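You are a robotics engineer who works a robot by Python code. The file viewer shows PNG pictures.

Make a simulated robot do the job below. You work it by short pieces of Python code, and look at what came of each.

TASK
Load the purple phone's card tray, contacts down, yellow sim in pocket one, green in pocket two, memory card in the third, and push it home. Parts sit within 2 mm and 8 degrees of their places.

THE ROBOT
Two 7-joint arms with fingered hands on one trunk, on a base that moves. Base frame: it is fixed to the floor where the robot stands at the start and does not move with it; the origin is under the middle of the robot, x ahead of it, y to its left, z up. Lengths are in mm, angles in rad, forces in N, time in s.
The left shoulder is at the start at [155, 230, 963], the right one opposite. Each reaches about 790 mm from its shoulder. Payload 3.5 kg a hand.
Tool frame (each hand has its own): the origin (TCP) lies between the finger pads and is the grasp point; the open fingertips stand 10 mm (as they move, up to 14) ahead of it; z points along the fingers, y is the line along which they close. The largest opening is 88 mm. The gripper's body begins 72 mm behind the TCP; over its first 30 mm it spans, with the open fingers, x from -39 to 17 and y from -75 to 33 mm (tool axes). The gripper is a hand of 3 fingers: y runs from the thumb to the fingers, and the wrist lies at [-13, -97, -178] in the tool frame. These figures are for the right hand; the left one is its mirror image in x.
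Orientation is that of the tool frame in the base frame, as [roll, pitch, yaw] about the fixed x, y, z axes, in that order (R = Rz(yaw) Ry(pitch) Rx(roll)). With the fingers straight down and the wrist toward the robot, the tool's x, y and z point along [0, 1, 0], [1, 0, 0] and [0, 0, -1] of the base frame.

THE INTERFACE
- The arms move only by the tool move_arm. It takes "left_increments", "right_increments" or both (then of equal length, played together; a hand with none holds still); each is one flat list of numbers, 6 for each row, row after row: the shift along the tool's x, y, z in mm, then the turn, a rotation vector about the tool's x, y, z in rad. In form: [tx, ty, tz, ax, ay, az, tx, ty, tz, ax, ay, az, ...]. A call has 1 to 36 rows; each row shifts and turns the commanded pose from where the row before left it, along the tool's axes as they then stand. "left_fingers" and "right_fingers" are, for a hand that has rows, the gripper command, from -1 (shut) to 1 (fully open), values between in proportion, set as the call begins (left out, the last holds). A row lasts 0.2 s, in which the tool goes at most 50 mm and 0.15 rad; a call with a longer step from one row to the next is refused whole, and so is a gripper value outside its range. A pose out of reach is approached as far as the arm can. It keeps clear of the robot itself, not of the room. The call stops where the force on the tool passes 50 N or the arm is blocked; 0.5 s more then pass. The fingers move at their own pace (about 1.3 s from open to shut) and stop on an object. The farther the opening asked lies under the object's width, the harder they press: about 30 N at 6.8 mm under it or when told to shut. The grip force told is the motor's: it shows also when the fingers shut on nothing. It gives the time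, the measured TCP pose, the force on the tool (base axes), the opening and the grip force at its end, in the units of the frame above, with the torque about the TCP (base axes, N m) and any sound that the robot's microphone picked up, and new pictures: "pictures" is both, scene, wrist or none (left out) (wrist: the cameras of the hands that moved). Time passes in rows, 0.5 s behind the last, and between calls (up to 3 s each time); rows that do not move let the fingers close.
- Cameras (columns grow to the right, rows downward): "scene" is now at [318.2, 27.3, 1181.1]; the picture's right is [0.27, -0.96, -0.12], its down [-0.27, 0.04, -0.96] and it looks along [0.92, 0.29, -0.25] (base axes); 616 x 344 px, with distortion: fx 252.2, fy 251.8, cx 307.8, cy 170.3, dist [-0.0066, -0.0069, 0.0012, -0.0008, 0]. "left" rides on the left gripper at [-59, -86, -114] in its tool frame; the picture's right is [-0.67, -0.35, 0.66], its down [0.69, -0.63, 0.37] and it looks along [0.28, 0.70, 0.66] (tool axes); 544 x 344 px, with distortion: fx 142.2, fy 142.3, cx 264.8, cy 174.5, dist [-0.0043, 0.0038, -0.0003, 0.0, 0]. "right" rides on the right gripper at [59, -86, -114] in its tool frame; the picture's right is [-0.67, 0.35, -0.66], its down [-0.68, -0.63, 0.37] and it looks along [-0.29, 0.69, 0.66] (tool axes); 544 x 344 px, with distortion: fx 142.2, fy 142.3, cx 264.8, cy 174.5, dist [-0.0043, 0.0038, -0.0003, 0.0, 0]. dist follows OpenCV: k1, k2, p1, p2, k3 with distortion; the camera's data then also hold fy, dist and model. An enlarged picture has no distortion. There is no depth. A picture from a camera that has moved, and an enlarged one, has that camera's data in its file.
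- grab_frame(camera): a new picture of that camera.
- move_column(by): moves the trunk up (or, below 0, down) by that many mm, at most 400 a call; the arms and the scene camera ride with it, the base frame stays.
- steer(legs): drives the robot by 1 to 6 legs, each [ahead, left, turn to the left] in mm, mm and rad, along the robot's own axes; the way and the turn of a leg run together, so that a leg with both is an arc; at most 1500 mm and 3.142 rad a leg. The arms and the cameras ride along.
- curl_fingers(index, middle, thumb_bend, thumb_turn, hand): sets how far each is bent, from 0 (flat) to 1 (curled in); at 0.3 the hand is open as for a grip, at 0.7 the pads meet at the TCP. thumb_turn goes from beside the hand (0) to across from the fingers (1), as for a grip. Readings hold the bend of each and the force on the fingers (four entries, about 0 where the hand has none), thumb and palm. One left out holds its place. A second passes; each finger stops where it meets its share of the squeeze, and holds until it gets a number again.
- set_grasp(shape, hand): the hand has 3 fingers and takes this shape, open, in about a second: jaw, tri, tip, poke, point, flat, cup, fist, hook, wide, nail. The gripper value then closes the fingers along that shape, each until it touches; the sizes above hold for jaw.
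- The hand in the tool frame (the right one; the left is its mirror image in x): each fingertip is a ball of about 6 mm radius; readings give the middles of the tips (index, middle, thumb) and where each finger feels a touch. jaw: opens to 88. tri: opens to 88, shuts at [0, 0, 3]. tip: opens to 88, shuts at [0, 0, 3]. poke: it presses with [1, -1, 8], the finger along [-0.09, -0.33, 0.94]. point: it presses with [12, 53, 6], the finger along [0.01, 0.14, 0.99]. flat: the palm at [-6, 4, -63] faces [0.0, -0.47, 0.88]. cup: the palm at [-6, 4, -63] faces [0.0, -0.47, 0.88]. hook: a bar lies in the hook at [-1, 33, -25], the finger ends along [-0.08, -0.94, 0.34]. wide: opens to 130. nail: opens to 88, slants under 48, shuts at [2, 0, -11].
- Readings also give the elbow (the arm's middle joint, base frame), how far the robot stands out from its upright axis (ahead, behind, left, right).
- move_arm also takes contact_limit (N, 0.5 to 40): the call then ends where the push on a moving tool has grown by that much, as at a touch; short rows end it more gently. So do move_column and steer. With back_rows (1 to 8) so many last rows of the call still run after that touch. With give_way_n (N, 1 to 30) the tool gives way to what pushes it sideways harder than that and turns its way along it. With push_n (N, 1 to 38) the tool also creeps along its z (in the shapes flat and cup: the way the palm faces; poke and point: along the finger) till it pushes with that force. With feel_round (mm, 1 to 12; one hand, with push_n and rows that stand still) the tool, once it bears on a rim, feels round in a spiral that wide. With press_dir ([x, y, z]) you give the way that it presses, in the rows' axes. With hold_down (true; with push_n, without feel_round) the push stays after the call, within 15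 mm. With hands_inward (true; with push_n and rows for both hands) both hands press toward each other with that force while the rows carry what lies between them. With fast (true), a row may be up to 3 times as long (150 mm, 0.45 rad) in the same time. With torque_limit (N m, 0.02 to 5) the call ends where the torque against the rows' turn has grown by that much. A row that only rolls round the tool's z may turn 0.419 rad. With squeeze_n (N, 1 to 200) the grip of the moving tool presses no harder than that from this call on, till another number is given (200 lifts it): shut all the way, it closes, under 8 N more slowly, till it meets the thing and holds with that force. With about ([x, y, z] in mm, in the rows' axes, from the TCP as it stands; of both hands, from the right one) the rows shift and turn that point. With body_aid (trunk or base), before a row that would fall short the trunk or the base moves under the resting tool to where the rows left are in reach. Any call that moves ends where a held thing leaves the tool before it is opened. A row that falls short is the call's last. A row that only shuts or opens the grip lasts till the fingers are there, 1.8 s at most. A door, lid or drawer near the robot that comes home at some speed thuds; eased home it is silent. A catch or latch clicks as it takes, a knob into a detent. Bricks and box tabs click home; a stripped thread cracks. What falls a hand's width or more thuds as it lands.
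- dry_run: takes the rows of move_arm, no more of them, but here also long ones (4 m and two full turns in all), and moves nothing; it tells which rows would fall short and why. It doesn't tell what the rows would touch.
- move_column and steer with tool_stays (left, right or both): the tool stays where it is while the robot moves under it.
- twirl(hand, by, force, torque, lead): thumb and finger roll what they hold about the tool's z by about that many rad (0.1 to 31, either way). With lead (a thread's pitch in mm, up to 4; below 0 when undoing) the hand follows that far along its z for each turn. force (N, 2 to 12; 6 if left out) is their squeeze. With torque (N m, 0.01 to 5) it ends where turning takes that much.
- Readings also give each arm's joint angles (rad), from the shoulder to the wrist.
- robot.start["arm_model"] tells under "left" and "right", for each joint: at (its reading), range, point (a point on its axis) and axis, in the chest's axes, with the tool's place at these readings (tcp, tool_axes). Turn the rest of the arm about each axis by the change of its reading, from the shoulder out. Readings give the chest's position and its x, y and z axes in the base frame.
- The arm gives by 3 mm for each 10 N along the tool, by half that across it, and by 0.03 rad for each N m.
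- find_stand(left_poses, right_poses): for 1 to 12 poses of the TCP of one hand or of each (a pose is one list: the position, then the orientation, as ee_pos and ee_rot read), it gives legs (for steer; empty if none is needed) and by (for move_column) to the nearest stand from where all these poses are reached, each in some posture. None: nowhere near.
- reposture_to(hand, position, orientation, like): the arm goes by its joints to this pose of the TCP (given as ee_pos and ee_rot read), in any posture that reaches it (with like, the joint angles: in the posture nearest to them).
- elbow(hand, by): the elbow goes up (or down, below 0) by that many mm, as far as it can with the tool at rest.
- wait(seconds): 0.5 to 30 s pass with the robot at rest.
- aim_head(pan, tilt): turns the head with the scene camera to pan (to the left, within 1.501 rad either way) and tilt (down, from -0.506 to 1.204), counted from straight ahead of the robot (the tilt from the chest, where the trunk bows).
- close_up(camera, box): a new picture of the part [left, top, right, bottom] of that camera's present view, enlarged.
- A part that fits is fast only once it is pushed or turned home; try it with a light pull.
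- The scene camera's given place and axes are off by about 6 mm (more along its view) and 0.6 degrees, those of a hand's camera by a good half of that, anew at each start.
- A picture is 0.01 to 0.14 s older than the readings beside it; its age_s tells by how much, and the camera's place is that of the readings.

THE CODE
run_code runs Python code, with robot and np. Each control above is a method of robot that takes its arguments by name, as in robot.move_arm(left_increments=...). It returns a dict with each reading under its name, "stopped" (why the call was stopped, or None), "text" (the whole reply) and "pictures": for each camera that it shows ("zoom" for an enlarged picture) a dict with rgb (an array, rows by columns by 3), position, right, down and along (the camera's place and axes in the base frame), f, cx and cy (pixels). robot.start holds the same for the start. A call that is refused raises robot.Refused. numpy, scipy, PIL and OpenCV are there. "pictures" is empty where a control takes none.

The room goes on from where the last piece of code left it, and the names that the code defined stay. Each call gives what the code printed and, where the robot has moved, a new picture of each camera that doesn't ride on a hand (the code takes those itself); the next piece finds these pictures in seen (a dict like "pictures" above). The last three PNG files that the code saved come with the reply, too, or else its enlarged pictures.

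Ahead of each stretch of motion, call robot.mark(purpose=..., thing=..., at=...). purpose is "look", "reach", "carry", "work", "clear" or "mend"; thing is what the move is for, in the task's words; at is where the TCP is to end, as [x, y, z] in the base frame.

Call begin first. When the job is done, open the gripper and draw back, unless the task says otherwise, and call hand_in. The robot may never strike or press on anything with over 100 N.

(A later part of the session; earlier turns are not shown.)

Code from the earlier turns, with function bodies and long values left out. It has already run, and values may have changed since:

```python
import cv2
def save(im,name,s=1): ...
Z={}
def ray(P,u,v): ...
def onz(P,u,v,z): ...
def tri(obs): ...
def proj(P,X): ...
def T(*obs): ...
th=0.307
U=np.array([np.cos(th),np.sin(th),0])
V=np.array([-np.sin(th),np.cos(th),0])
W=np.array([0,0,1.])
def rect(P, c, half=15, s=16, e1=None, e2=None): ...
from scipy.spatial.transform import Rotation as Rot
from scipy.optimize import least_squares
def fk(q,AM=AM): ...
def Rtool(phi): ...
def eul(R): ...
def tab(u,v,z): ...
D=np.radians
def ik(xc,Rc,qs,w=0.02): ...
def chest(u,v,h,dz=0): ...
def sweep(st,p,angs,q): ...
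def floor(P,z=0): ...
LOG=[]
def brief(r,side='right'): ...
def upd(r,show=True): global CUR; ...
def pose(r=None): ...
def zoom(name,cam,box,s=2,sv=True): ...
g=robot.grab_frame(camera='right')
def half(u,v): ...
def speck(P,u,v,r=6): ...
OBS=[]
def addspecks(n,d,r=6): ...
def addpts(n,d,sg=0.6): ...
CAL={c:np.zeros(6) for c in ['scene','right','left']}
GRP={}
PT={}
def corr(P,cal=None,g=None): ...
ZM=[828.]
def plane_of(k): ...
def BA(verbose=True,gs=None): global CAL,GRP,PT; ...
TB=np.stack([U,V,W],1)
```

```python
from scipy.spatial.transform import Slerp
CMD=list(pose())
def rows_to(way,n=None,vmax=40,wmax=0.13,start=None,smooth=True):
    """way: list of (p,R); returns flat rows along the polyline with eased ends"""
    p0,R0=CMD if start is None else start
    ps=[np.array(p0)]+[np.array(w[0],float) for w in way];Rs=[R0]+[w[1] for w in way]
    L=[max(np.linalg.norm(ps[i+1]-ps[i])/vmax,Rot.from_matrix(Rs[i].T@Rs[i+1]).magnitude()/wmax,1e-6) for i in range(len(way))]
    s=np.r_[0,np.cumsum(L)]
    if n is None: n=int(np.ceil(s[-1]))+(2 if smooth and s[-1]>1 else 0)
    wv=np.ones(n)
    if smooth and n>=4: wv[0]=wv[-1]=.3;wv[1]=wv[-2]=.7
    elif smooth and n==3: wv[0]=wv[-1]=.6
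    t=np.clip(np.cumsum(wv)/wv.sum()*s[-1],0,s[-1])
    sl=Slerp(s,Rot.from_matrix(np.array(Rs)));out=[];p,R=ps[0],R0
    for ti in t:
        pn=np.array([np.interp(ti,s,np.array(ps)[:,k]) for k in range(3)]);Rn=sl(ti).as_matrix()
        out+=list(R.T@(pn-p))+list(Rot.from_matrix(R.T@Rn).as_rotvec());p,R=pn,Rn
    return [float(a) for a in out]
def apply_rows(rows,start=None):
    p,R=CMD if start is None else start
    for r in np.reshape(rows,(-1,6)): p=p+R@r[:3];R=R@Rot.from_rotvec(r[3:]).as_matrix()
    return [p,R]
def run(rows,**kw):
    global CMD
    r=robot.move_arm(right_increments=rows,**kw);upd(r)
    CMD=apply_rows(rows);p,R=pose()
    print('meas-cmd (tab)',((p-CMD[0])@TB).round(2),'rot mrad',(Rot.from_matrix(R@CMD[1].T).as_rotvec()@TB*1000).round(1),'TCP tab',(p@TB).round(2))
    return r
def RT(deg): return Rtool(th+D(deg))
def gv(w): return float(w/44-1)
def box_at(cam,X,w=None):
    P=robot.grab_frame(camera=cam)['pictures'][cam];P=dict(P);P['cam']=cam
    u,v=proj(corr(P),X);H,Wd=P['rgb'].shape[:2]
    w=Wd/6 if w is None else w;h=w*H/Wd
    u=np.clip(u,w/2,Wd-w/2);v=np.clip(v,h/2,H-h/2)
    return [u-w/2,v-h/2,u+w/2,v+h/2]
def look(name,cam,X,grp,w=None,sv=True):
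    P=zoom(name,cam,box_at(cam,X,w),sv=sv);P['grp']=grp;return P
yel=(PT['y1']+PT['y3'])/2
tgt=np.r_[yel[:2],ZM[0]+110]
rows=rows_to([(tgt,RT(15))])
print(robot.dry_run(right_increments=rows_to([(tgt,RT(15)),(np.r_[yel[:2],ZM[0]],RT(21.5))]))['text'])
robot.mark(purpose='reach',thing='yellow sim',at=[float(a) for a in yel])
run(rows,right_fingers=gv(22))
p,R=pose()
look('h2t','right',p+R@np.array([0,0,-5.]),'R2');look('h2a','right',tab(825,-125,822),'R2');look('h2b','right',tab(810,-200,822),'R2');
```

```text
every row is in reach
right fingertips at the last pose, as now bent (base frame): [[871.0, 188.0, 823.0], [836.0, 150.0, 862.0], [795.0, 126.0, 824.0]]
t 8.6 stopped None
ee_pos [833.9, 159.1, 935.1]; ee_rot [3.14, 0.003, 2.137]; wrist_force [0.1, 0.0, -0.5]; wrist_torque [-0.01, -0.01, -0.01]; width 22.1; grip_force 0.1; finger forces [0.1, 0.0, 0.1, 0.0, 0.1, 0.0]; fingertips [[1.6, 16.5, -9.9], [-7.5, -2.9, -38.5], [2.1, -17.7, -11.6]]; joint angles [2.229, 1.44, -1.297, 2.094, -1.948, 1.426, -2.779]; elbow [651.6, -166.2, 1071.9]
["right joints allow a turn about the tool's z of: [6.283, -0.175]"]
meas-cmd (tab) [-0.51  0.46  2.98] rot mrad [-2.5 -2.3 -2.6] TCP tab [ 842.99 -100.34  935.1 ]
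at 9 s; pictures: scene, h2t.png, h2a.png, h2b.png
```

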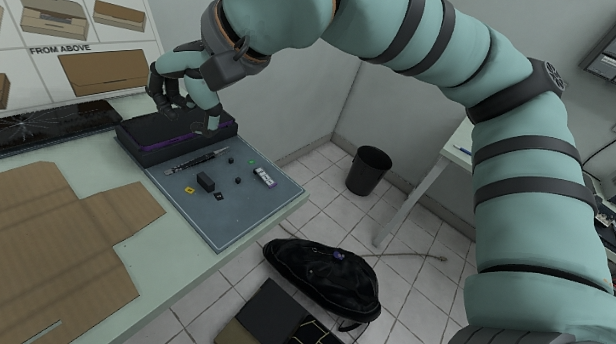

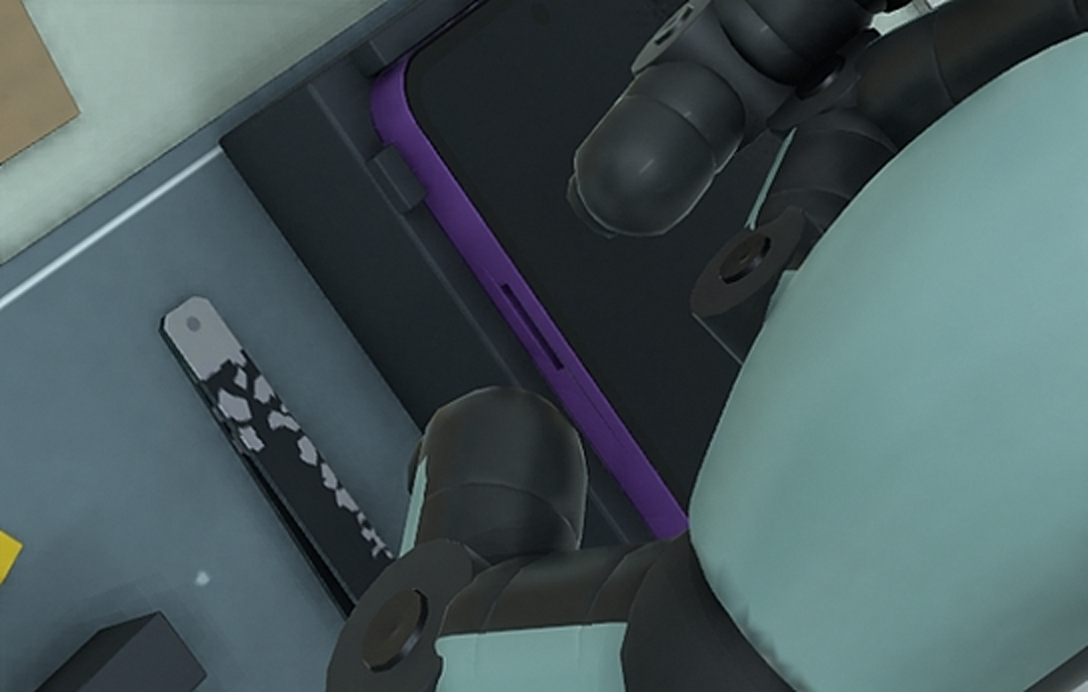

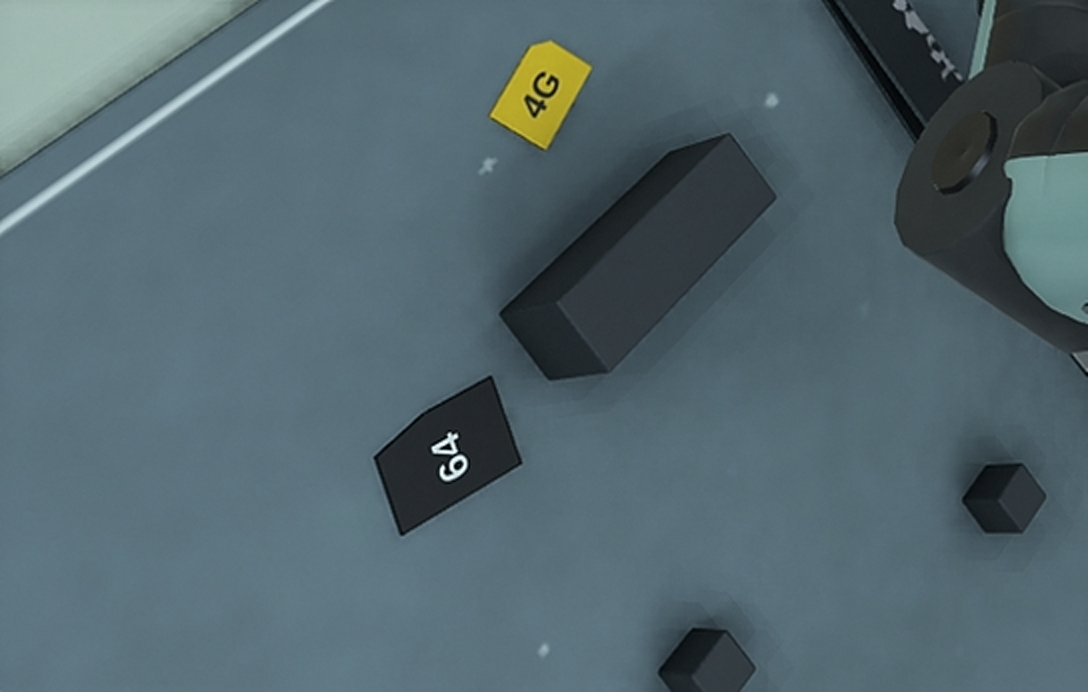

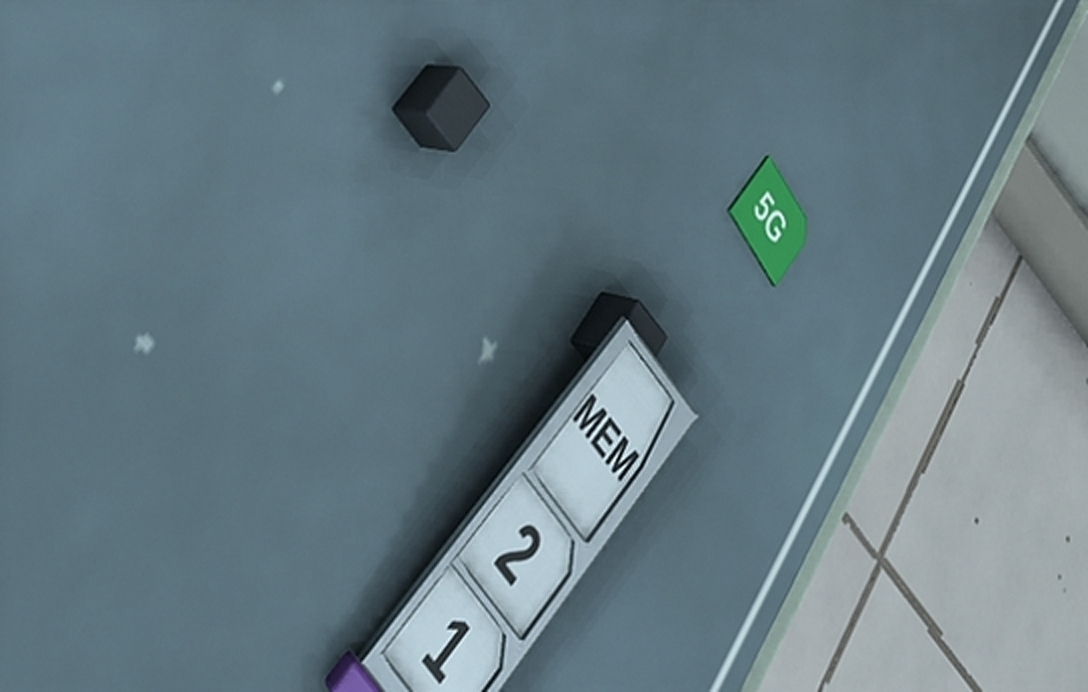

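```python
p,R=pose()
look('s2t','scene',p+R@np.array([0,0,-8.]),'S2',w=70);
look('l2t','left',p+R@np.array([0,0,-8.]),'L2',w=60);
look('s2a','scene',tab(825,-165,822),'S2');
for n in ['s2t','h2t']:
    Q=corr(Z[n]);im=cv2.resize(Q['rgb'],None,fx=2,fy=2,interpolation=cv2.INTER_CUBIC)
    im=(255*(im/255.)**0.6).astype(np.uint8)
    for t in CUR['right_fingertips']:
        X=p+R@np.array(t);u,v=proj(Q,X)*2+.5;rr=2*Q['f']*6/((X-Q['position'])@Q['along'])
        cv2.circle(im,(int(u),int(v)),int(rr),(255,0,0),1)
    save(im,n+'o.png')
print(((corr(Z['s2t'])['position']-p)@R).round())
```

```text
[ 193. -196. -200.]
at 9 s; pictures: s2a.png, s2to.png, h2to.png
```

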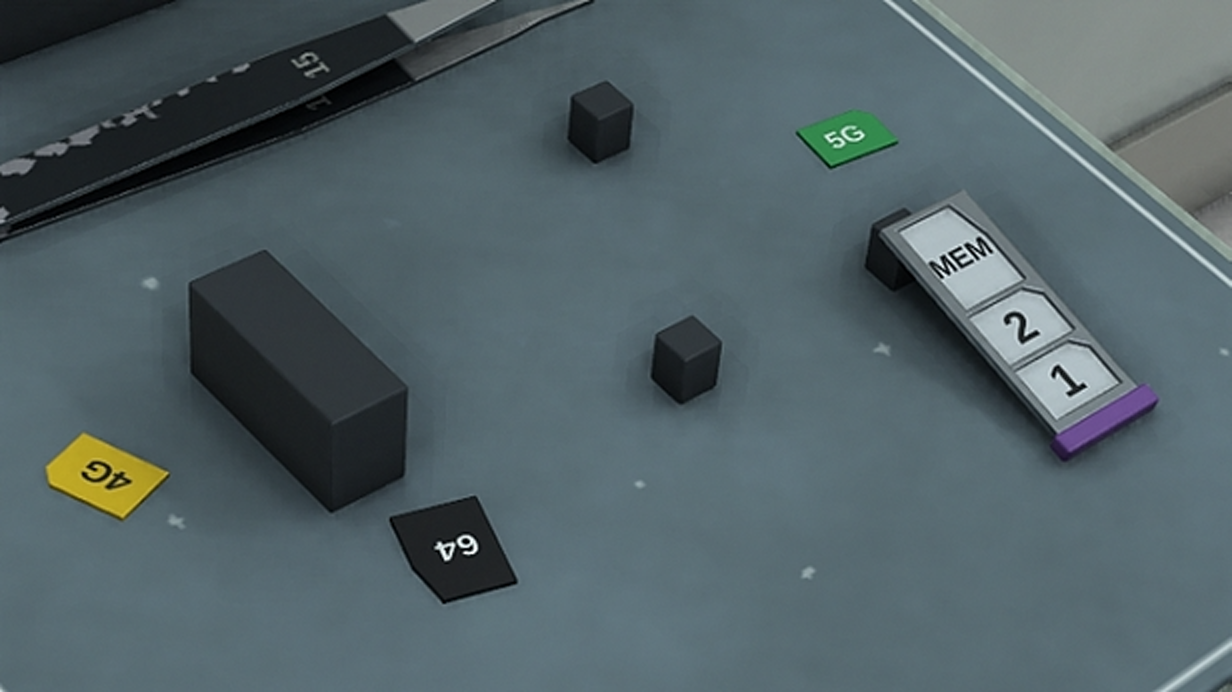

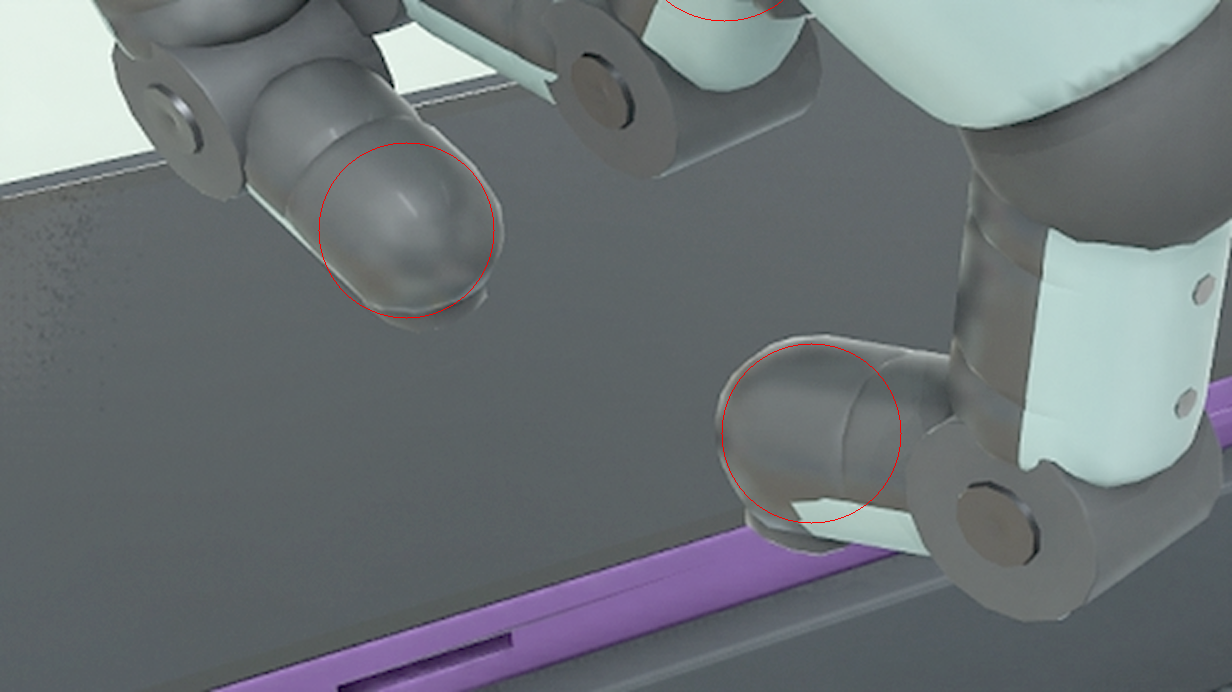

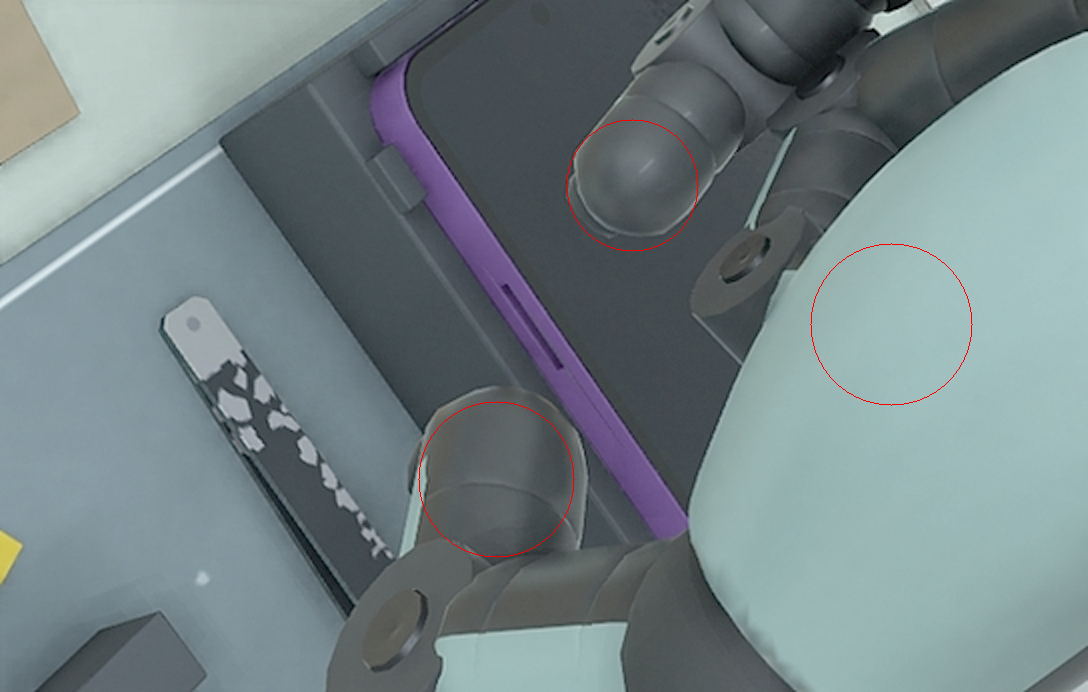

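View /workdir/runs/start0/l2t.png

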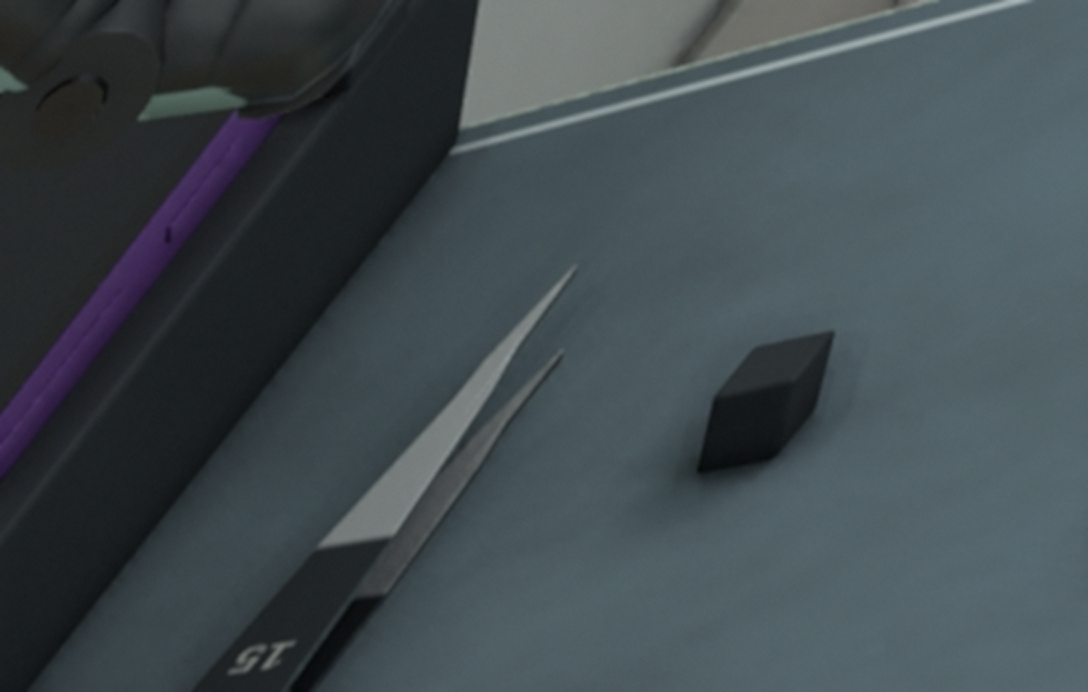

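```python
g=robot.grab_frame(camera='left')['pictures']['left'];save(g['rgb'],'fl.png',2);print(g['position'],g['position']@TB)
def autospecks(n,r=None):
    Q=corr(Z[n]);got=[]
    for k in [k for k in PT if k.startswith('sp')]:
        if any(o[0]==n and o[1]==k for o in OBS): continue
        u,v=proj(Q,PT[k]);sc=Q['f']/((PT[k]-Q['position'])@Q['along'])
        rr=int(max(5,sc*2.6)) if r is None else r
        s=speck(Q,u,v,rr)
        if s is None: continue
        i,j=int(round(s[1])),int(round(s[0]));w=Q['rgb'][i-rr:i+rr+1,j-rr:j+rr+1].astype(float)
        ring=np.concatenate([w[0],w[-1],w[:,0],w[:,-1]])
        if ring.mean(1).std()>5: continue
        OBS.append((n,k,s[0],s[1],0.25));got.append((k,round(s[0]-u,1),round(s[1]-v,1)))
    print(n,got)
addspecks('h2a',dict(A=(771,100),B=(488,166),C=(544,650)),8)
addspecks('h2b',dict(C=(278,87),D=(144,343),E=(487,350)),8)
addspecks('h2t',dict(A=(202,578)),8)
addspecks('s2a',dict(A=(150,283),B=(177,521),C=(640,484),D=(808,573),E=(882,349)))
addpts('h2a',dict(bFL=(729,133),bFR=(777,197),bNR=(609,372),bNL=(558,301),y1=(592,68),y2=(547,148),y3=(490,114),m1=(492,376),m2=(522,463),m3=(403,533),m4=(376,457)))
addpts('h2b',dict(gNL=(730,209),gNR=(774,285),gFL=(768,156),trFL=(626,317),trFR=(698,415)))
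addpts('h2t',dict(hole=(194,323),crL=(219,141),slTL=(509,283),slTR=(564,365),bFL=(161,611),bFR=(207,675)))
addpts('s2a',dict(bFL=(190,282),bFR=(265,250),bNR=(408,387),bNL=(335,422),gNL=(831,165),gNR=(897,141),gFL=(796,132),trFR=(965,191),trFL=(880,225)))
addpts('l2t',dict(tipU=(577,265),tipL=(563,350),crR=(458,150)),1.0)
BA()
for k,v in PT.items(): print(k,(v@TB).round(1),end='; ')
```

```text
[ 575.8  459.2 1186.5] [ 687.64852217  263.72294165 1186.5       ]
cost 151.4 n 242 zm 822.54 +- 1.48
scene [-2.99  1.88 -0.92] [13.7 -9.2 -0.3] sd [1.11 1.55 0.96] [1.7 2.4 1.7]
right [1.24 2.17 0.24] [-7.3  2.5  0.7] sd [1.6  0.85 1.08] [2.1 2.1 1.9]
left [-2.02  1.06  1.61] [ 0.7 -3.7  3.3] sd [1.58 1.59 1.6 ] [2.8 2.7 2.3]
L0 [ 0.06 -0.01  0.08] [ 0.5 -0.  -0.1]
L2 [-0.05  0.1  -0.06] [ 0.3 -0.3 -0.1]
R0 [ 0.1   0.01 -0.13] [-0.7  0.7  0.7]
R1 [-0.06  0.07  0.09] [ 0.   0.6 -0.5]
R2 [ 0.03 -0.19  0.04] [ 0.5 -0.6 -1.1]
S0 [-0.04  0.03  0.08] [-0.1  0.7  0. ]
S1 [-0.05 -0.13 -0.13] [ 0.1 -0.9  0.5]
S2 [0.   0.13 0.04] [-0.5 -0.4  0.4]
{'s1a': 0.23, 'h1a': 0.73, 'a': 0.36, 'r0': 0.53, 'l0': 0.58, 'h1t': 0.41, 's1b': 0.52, 'b': 0.23, 'h2a': 0.41, 'h2b': 0.42, 'h2t': 0.31, 's2a': 0.23, 'l2t': 1.6}
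bFL [ 852.4 -119.1  838.8]; bFR [ 852.3 -129.7  838.8]; bNL [ 822.3 -119.   839.6]; bNR [ 822.4 -129.4  839.2]; crL [916.4 -73.9 822.6]; crR [ 915.4 -247.5  822.5]; gFL [ 845.4 -213.9  822.8]; gNL [ 836.5 -212.7  823.5]; gNR [ 835.4 -225.   823.1]; hole [891.5 -94.1 824.2]; m1 [ 817.4 -123.7  823.1]; m2 [ 814.1 -134.2  823.2]; m3 [ 800.1 -129.8  822.8]; m4 [ 802.6 -120.9  823.1]; slTL [ 921.6 -116.7  854.3]; slTR [ 921.5 -132.6  854.2]; spA [ 868.9 -123.8  822.5]; spB [ 832.2 -103.7  822.5]; spC [ 804.1 -152.   822.5]; spD [ 779.4 -159.5  822.5]; spE [ 804.2 -194.4  822.5]; spF [ 757.1 -120.5  822.5]; spG [ 775.  -234.8  822.5]; tipL [ 885.  -207.7  823. ]; tipU [ 885.1 -207.3  833.2]; trFL [ 814.8 -201.3  834.5]; trFR [ 814.7 -217.7  832.8]; y1 [ 850.4 -102.9  822.9]; y2 [ 839.1 -107.2  823. ]; y3 [835.9 -99.1 823. ];
at 9 s; pictures: fl.png
```

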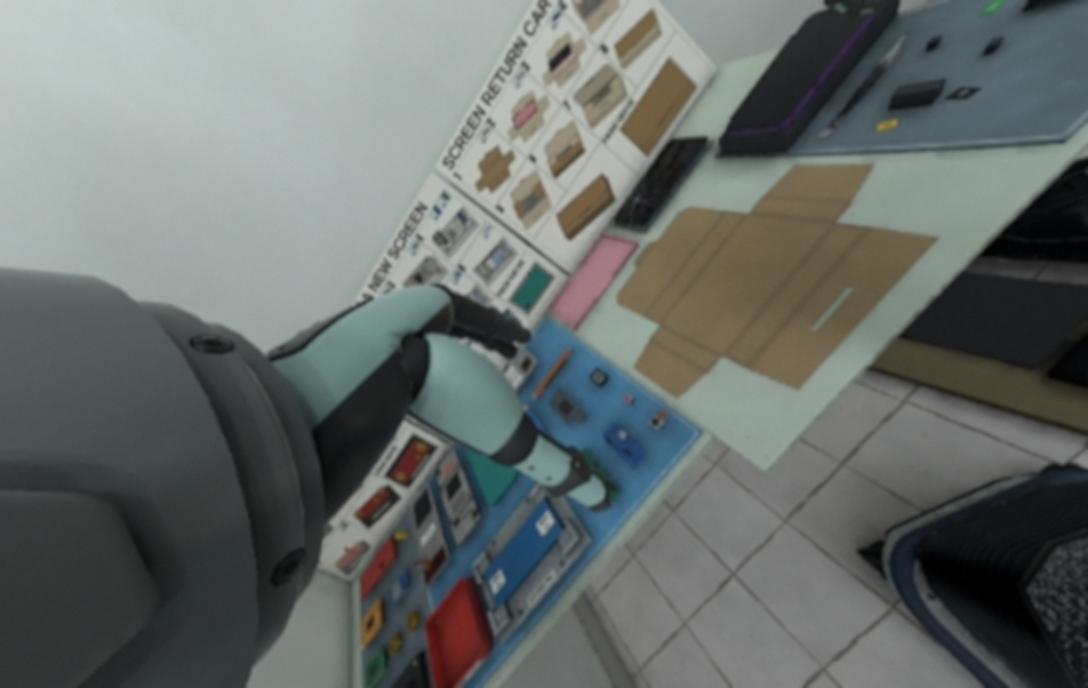

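```python
Xt=tab(795,-210,829)
look('h2c','right',Xt,'R2',w=80,sv=False);look('s2c','scene',Xt,'S2',w=60,sv=False)
def enh(im,g=0.8): return (255*(im/255.)**g).astype(np.uint8)
save(Z['h2c']['rgb'],'h2c.png',2);save(Z['s2c']['rgb'],'s2c.png',2)
print(Z['h2c']['f'],Z['s2c']['f'])
```

```text
965.5 2591.7
at 9 s; pictures: h2c.png, s2c.png
```

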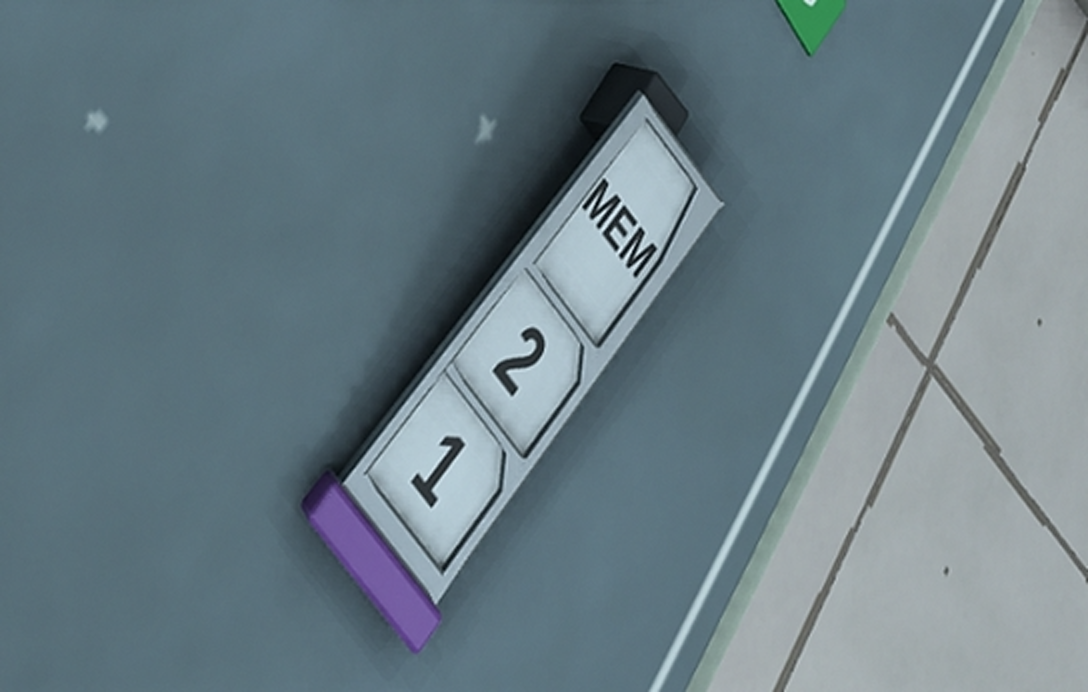

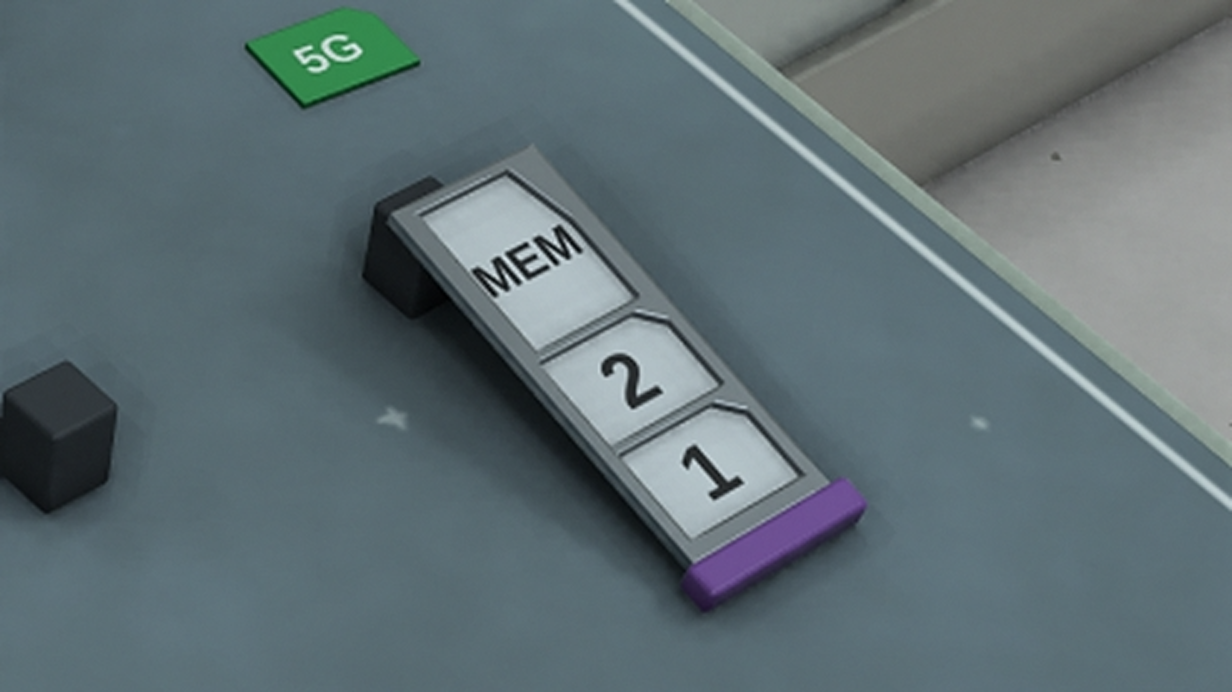

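```python
addspecks('h2c',dict(D=(96,120),E=(485,130)),8);addspecks('s2c',dict(E=(392,418),G=(980,423)),9)
hh=dict(trFL=(643,91),trFR=(724,203),kMFL=(647,119),kMFR=(697,186),kMNR=(601,347),kMNL=(532,263),k2FL=(525,270),k2NR=(528,457),k2NL=(452,361),k2c=(586,348),k1FL=(446,372),k1NR=(446,571),k1NL=(366,472),k1c=(508,453),cFR=(442,617),cNR=(418,654),cNL=(309,519),cFL=(334,481))
ss=dict(trFL=(391,213),trFR=(532,145),kMFL=(417,213),kMFR=(508,169),kMNR=(640,294),kMNL=(539,352),k2FL=(541,361),k2NR=(724,382),k2NL=(612,445),k2c=(640,309),k1FL=(619,454),k1NR=(804,475),k1NL=(692,540),k1c=(716,401),cFR=(847,478),cNR=(868,502),cNL=(704,594),cFL=(685,571))
addpts('h2c',hh);addpts('s2c',ss)
BA(False)
K=np.array([PT[k]@TB for k in hh if k[0] in 'kt']);c=K.mean(0);_,sv,vt=np.linalg.svd(K-c);n=vt[2]*np.sign(vt[2,2]);print('normal',n,sv)
e1=((PT['k2FL']-PT['k1NL'])+(PT['k2NR']-PT['k1NR']))@TB;e1-=n*(e1@n);e1/=np.linalg.norm(e1);e2=np.cross(n,e1)
print(e1,e2)
for k in hh: print(k,(PT[k]@TB).round(1),((PT[k]@TB-c)@np.stack([e1,e2,n],1)).round(2))
```

```text
normal [-0.21419114 -0.02426251  0.97649039] [48.67168269 23.33978777  0.53085916]
[ 0.97677818 -0.01059342  0.21399105] [0.00515242 0.99964949 0.02596811]
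trFL [ 815.1 -201.3  834. ] [18.53  7.76  0.13]
trFR [ 814.9 -217.3  833.2] [18.35 -8.28 -0.23]
kMFL [ 813.9 -203.5  833.5] [17.28  5.55 -0.01]
kMFR [ 813.9 -213.5  833.2] [17.28 -4.45 -0.07]
kMNR [ 798.5 -215.   830.2] [ 1.65 -6.14  0.32]
kMNL [ 798.4 -203.2  830.1] [ 1.36  5.62 -0.  ]
k2FL [ 797.5 -202.8  830.1] [0.52 6.04 0.14]
k2NR [ 788.4 -215.6  827.8] [-8.73 -6.9   0.16]
k2NL [ 788.5 -202.7  827.9] [-8.79  6.07 -0.05]
k2c [ 797.6 -214.1  829.6] [ 0.6  -5.26 -0.07]
k1FL [ 787.6 -202.8  827.5] [-9.71  5.89 -0.21]
k1NR [ 778.2 -215.7  825.4] [-19.24  -7.04  -0.02]
k1NL [ 778.2 -202.5  825.7] [-19.3    6.18  -0.03]
k1c [ 787.4 -213.8  827.4] [-9.79 -5.04 -0.05]
cFR [ 775.8 -218.1  825.4] [-21.55  -9.48   0.61]
cNR [ 772.7 -217.5  825.7] [-24.55  -8.93   1.5 ]
cNL [ 772.6 -198.4  827. ] [-24.53  10.19   2.31]
cFL [ 775.9 -199.6  826. ] [-21.52   9.     0.66]
at 9 s; pictures: none, as the robot has not moved
```

```python
def crop(n,box,s=5,g=0.5,grid=10):
    im=Z[n]['rgb'];x0,y0,x1,y1=box
    c=cv2.resize(im[y0:y1,x0:x1],None,fx=s,fy=s,interpolation=cv2.INTER_CUBIC);c=enh(c,g).copy()
    for x in range(-(-x0//grid)*grid,x1,grid):
        X=int((x-x0+.5)*s);cv2.line(c,(X,0),(X,6),(255,0,0),1)
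        if x%(2*grid)==0: cv2.putText(c,str(x),(X-12,18),0,.4,(255,255,0))
    for y in range(-(-y0//grid)*grid,y1,grid):
        Y=int((y-y0+.5)*s);cv2.line(c,(0,Y),(6,Y),(255,0,0),1)
        if y%(2*grid)==0: cv2.putText(c,str(y),(8,Y+4),0,.4,(255,255,0))
    return c
def circ(n,c0,r0,a0,a1):
    g=Z[n]['rgb'].astype(float);from scipy.ndimage import map_coordinates,gaussian_filter
    P=[]
    for a in np.radians(np.arange(a0,a1,3)):
        rr=np.arange(r0-5,r0+5,.1);x=c0[0]+rr*np.cos(a);y=c0[1]+rr*np.sin(a)
        pr=np.stack([map_coordinates(g[...,k],[y,x],order=3) for k in range(3)],1)
        d=np.linalg.norm(np.gradient(pr,axis=0),axis=1);i=d.argmax();P.append((x[i],y[i]))
    return np.array(P)
a=crop('s2t',(140,60,280,180));b=crop('s2t',(340,160,480,280))
save(np.hstack([a,b]),'c1.png')
a=crop('h2t',(270,40,380,140),6);b=crop('h2t',(190,180,300,280),6)
save(np.hstack([a,b]),'c2.png')
p,R=pose()
def totool(X,grp,P=None):
    # tool pose of the hand-camera group, with its fitted reading error
    P=[Z[n] for n in Z if Z[n].get('grp')==grp][0];p,R=P['tcp'];g=GRP.get(grp,np.zeros(6));Rg=Rot.from_rotvec(g[3:]).as_matrix()
    p2=P['position']+g[:3]+Rg@(p-P['position']);return (np.asarray(X)-p2)@(Rg@R)
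for k,s_,h_ in [('idx',(412,222),(637,174)),('thb',(812,430),(503,470)),('idxJ',(172,118),(668,30)),('thbJ',(998,524),(393,630))]:
    x,e=tri([(corr(Z['s2t']),*half(*s_)),(corr(Z['h2t']),*half(*h_))]);print(k,totool(x,'R2').round(1),e)
for n in ['s2t','h2t']:
    Q=corr(Z[n]);print(n,'px/mm',Q['f']/((p+R@[2,0,-10]-Q['position'])@Q['along']))
```

```text
idx [  1.5  17.1 -10.5] [0.02, 0.02]
thb [  1.1 -16.3 -10.8] [0.25, 0.25]
idxJ [  6.4  31.7 -13. ] [0.33, 0.33]
thbJ [  6.3 -35.6 -16.4] [0.04, 0.04]
s2t px/mm 7.472523811828756
h2t px/mm 5.928547799908172
at 9 s; pictures: c1.png, c2.png
```

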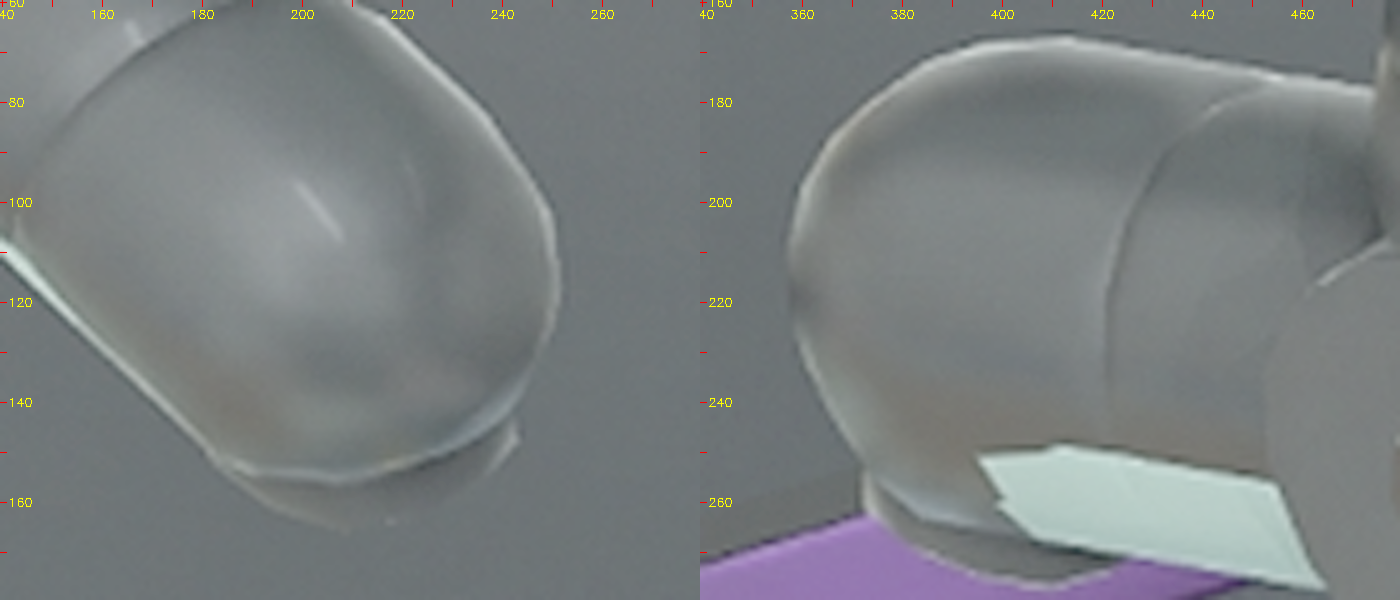

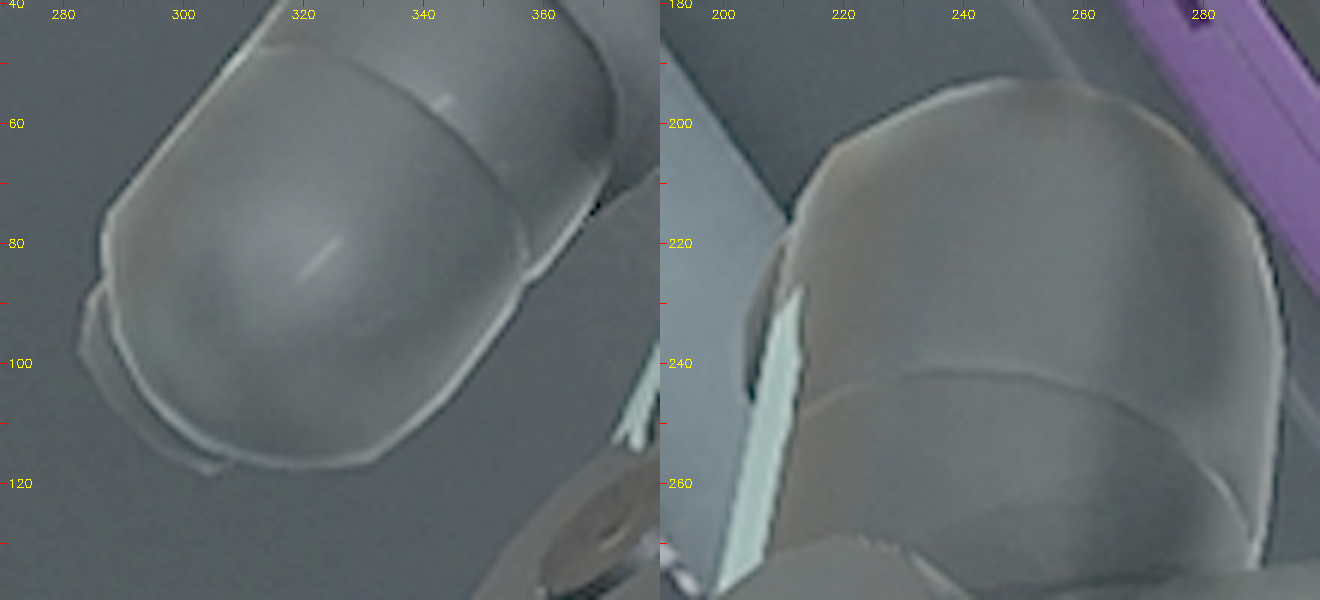

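```python
def tilt_about(R,axis,deg): return Rot.from_rotvec(np.array(axis)*D(deg)).as_matrix()@R
def tcp_for(X,R,off): return np.asarray(X)-R@np.asarray(off,float)
p1top=np.mean([PT[k] for k in ['k1NL','k1NR','k1FL']]+[PT['k1FL']+PT['k1NR']-PT['k1NL']],0);print(p1top@TB)
Rt=RT(-90.6);Rt=tilt_about(Rt,Rt[:,1],12.4);print((TB.T@Rt).round(3))
assert (TB.T@Rt)[0,2]>0
hover=tcp_for(p1top-Rt[:,2]*12,Rt,[1.5,0,-6.1])
mid=(CMD[0]+hover)/2+W*12
Rm=Slerp([0,1],Rot.from_matrix([CMD[1],Rt]))(0.55).as_matrix()
rows=rows_to([(mid,Rm),(hover,Rt)],wmax=0.125);print(len(rows)/6)
d=robot.dry_run(right_increments=rows);print(d['text'])
if d['text'].startswith('every row'):
    robot.mark(purpose='reach',thing='card tray',at=[float(a) for a in tcp_for(p1top,Rt,[1.5,0,-6.1])])
    run(rows+[0.]*6,right_fingers=gv(25))
    look('h3','right',p1top+U*10+W*4,'R3');look('s3','scene',p1top+U*10+W*4,'S3');
```

```text
[ 782.89310401 -209.25240942  826.44654422]
[[ 0.977 -0.01   0.215]
 [-0.01  -1.    -0.002]
 [ 0.215 -0.    -0.977]]
17.0
every row is in reach
right fingertips at the last pose, as now bent (base frame): [[810.0, 19.0, 845.0], [789.0, 33.0, 871.0], [800.0, 52.0, 846.0]]
t 12.7 stopped None
ee_pos [805.4, 33.5, 833.9]; ee_rot [3.133, -0.215, 0.297]; wrist_force [0.0, 0.2, 0.7]; wrist_torque [-0.02, 0.01, 0.0]; width 24.8; grip_force 0.0; finger forces [0.0, 0.0, 0.1, 0.1, 0.0, 0.0]; fingertips [[1.3, 18.9, -10.2], [-7.5, -2.9, -38.5], [1.2, -19.1, -10.7]]; joint angles [2.337, 1.407, -1.73, 2.328, -2.58, 2.318, -1.23]; elbow [654.3, -156.9, 1074.5]
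["right joints allow a turn about the tool's z of: [4.538, -0.524]"]
meas-cmd (tab) [-2.29 -2.23  2.01] rot mrad [-8.4  1.5 -1.4] TCP tab [ 777.87 -211.46  833.9 ]
at 13 s; pictures: scene, h3.png, s3.png
```

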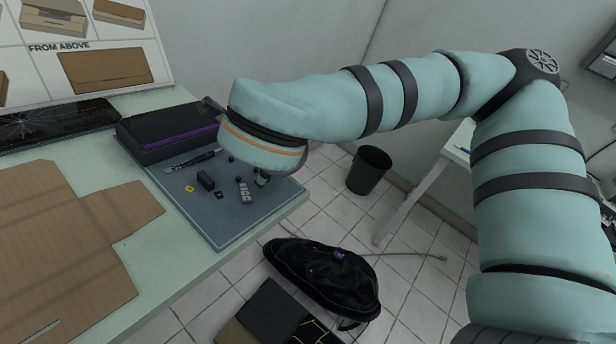

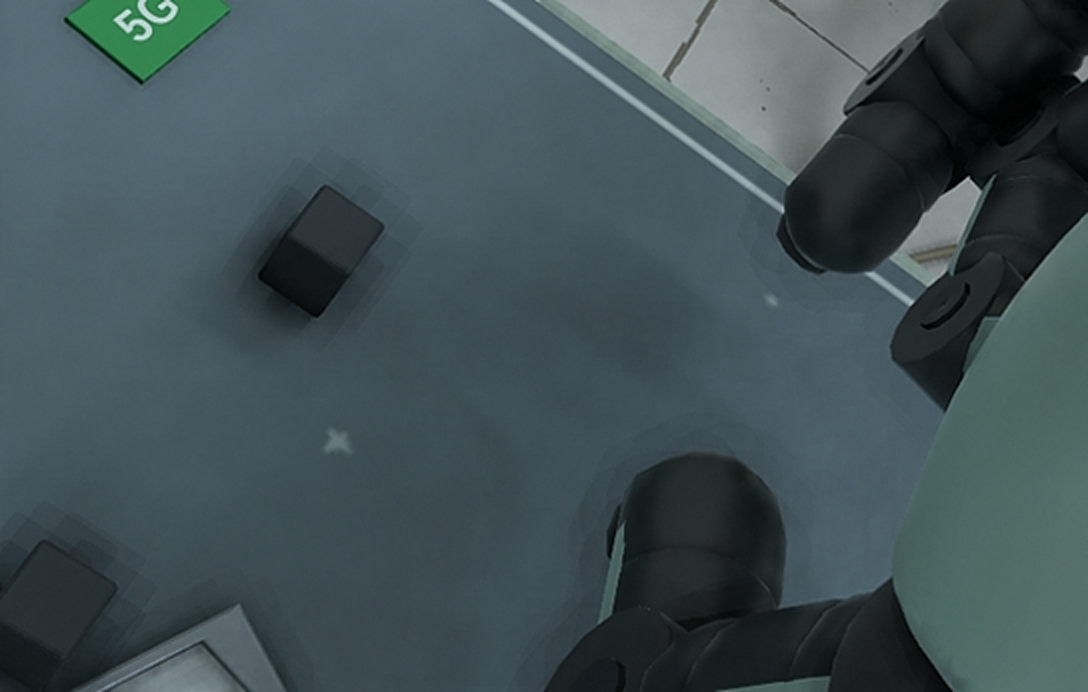

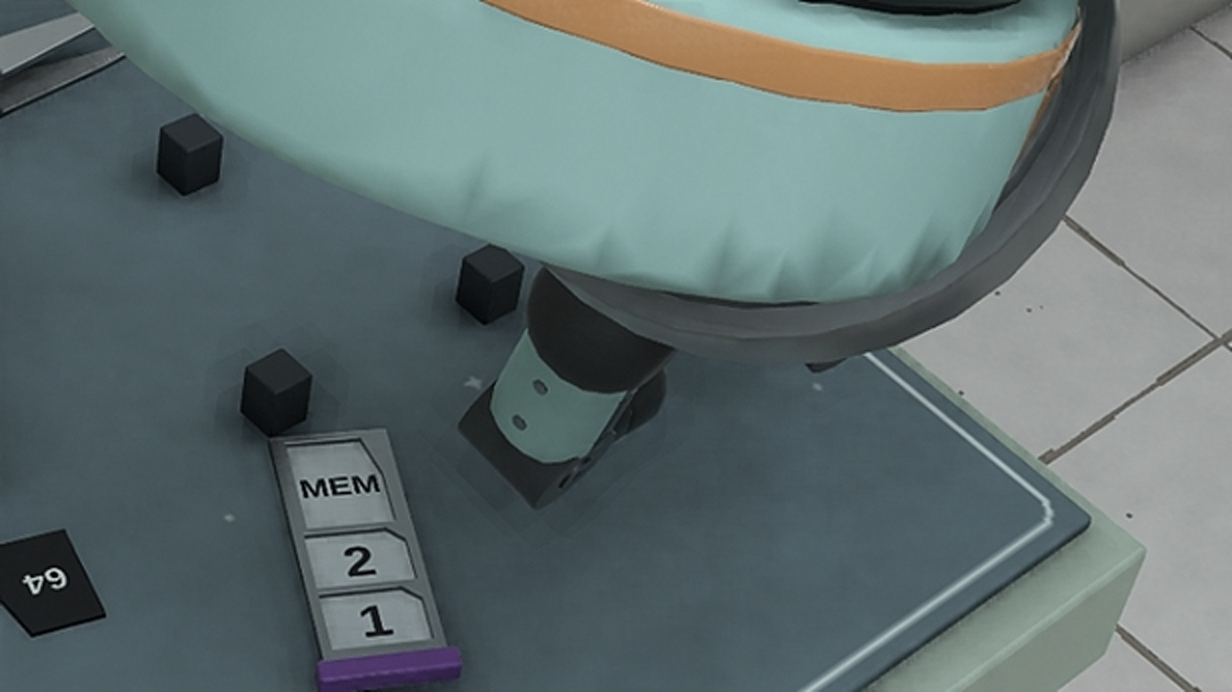

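```python
print(CUR['text'])
for k in ['trFL','trFR']+list(hh): 
    pass
addspecks('h3',dict(E=(338,441),G=(771,300)),12);addspecks('s3',dict(C=(229,518),E=(472,383),G=(818,387)))
addpts('h3',dict(gNL=(142,81),gFL=(65,19),gNR=(229,9)))
addpts('s3',dict(m2=(65,529),m3=(106,615),m4=(34,634)))
look('h3b','right',tab(800,-150,823),'R3');look('s3b','scene',tab(815,-140,823),'S3');
for n in ['h3b','s3b']: autospecks(n)
BA()
p,R=pose()
for k in ['spE','spG']: print(k,totool(PT[k],'R3').round(1))
save(robot.grab_frame(camera='right')['pictures']['right']['rgb'],'fr.png',2)
```

```text
t: 12.7
left_ee_pos: [654.6, 526.2, 1073.0]
left_ee_rot: [-3.14, 0.0, 1.667]
left_wrist_force: [0.1, -0.5, 0.6]
left_wrist_torque: [0.01, 0.04, 0.0]
left_width: 87.5
left_grip_force: 0.0
left_shape: jaw
left_bend: [0.3, 0.3, 0.3, 0.97]
left_finger forces: [0.0, 0.0, 0.1, 0.0, 0.0, 0.0]
left_fingertips: [[-5.1, 49.0, 2.0], [8.6, 49.5, 2.7], [0.6, -50.3, 1.2]]
left_joint angles: [2.463, 1.655, -0.867, 2.164, 2.882, -2.449, 2.103]
left_elbow: [488.3, 756.7, 1089.5]
right_ee_pos: [805.4, 33.5, 833.9]
right_ee_rot: [3.133, -0.215, 0.297]
right_wrist_force: [0.0, 0.2, 0.7]
right_wrist_torque: [-0.02, 0.01, 0.0]
right_width: 24.8
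right_grip_force: 0.0
right_shape: nail
right_bend: [0.7, 0.93, 0.5, 1.0]
right_finger forces: [0.0, 0.0, 0.1, 0.1, 0.0, 0.0]
right_fingertips: [[1.3, 18.9, -10.2], [-7.5, -2.9, -38.5], [1.2, -19.1, -10.7]]
right_joint angles: [2.337, 1.407, -1.73, 2.328, -2.58, 2.318, -1.23]
right_elbow: [654.3, -156.9, 1074.5]
right joints allow a turn about the tool's z of: [4.538, -0.524]
trunk travel left (down, up): [-54.0, 401.0]
robot x, y, heading: [276.0, 250.7, 0.087]
stands out: [532.0, 253.0, 552.0, 515.0]
chest position: [374.7, 260.5, 950.4]
chest axes: [[0.9059, 0.0857, -0.4148], [-0.0943, 0.9955, -0.0002], [0.4129, 0.0393, 0.9099]]
head pan, tilt: [-0.723, 0.422]
h3b [('spC', np.float64(9.8), np.float64(3.3))]
s3b [('spA', np.float64(0.4), np.float64(1.1)), ('spC', np.float64(0.4), np.float64(1.2))]
cost 220.0 n 302 zm 822.6 +- 1.17
scene [-2.91  2.35 -0.64] [13.7 -9.9 -0. ] sd [0.9  0.97 0.9 ] [1.5 2.1 1.6]
right [0.43 2.34 0.2 ] [-6.9  2.3  0.9] sd [0.83 0.6  0.91] [1.8 1.6 1.7]
left [-2.11  1.3   1.7 ] [ 0.5 -3.5  3.8] sd [1.54 1.37 1.52] [2.7 2.7 2.2]
L0 [0.08 0.01 0.08] [ 0.6 -0.1  0.1]
L2 [-0.07  0.08 -0.06] [ 0.2 -0.1 -0.3]
R0 [ 0.15  0.04 -0.15] [-0.6  0.6  0.5]
R1 [-0.06 -0.03  0.09] [-0.5  1.1 -0.8]
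R2 [-0.01 -0.17  0.22] [ 0.5 -1.2 -1.1]
R3 [ 0.07  0.05 -0.16] [ 0.1 -0.8  0.5]
S0 [-0.07  0.07  0.14] [ 0.1  0.7 -0.2]
S1 [-0.11 -0.1  -0.08] [ 0.1 -0.6  0.5]
S2 [-0.02 -0.01 -0.09] [-0.8 -0.3  1.1]
S3 [0.03 0.05 0.03] [ 0.2 -0.3 -0.4]
{'s1a': 0.29, 'h1a': 0.73, 'a': 0.37, 'r0': 0.53, 'l0': 0.58, 'h1t': 0.47, 's1b': 0.51, 'b': 0.25, 'h2a': 0.41, 'h2b': 0.26, 'h2t': 0.32, 's2a': 0.41, 'l2t': 1.62, 'h2c': 0.67, 's2c': 0.45, 'h3': 0.2, 's3': 0.19, 'h3b': 0.05, 's3b': 0.16}
spE [ 22.5 -18.1  16.2]
spG [-5.7 22.6 10.3]
at 13 s; pictures: h3b.png, s3b.png, fr.png
```

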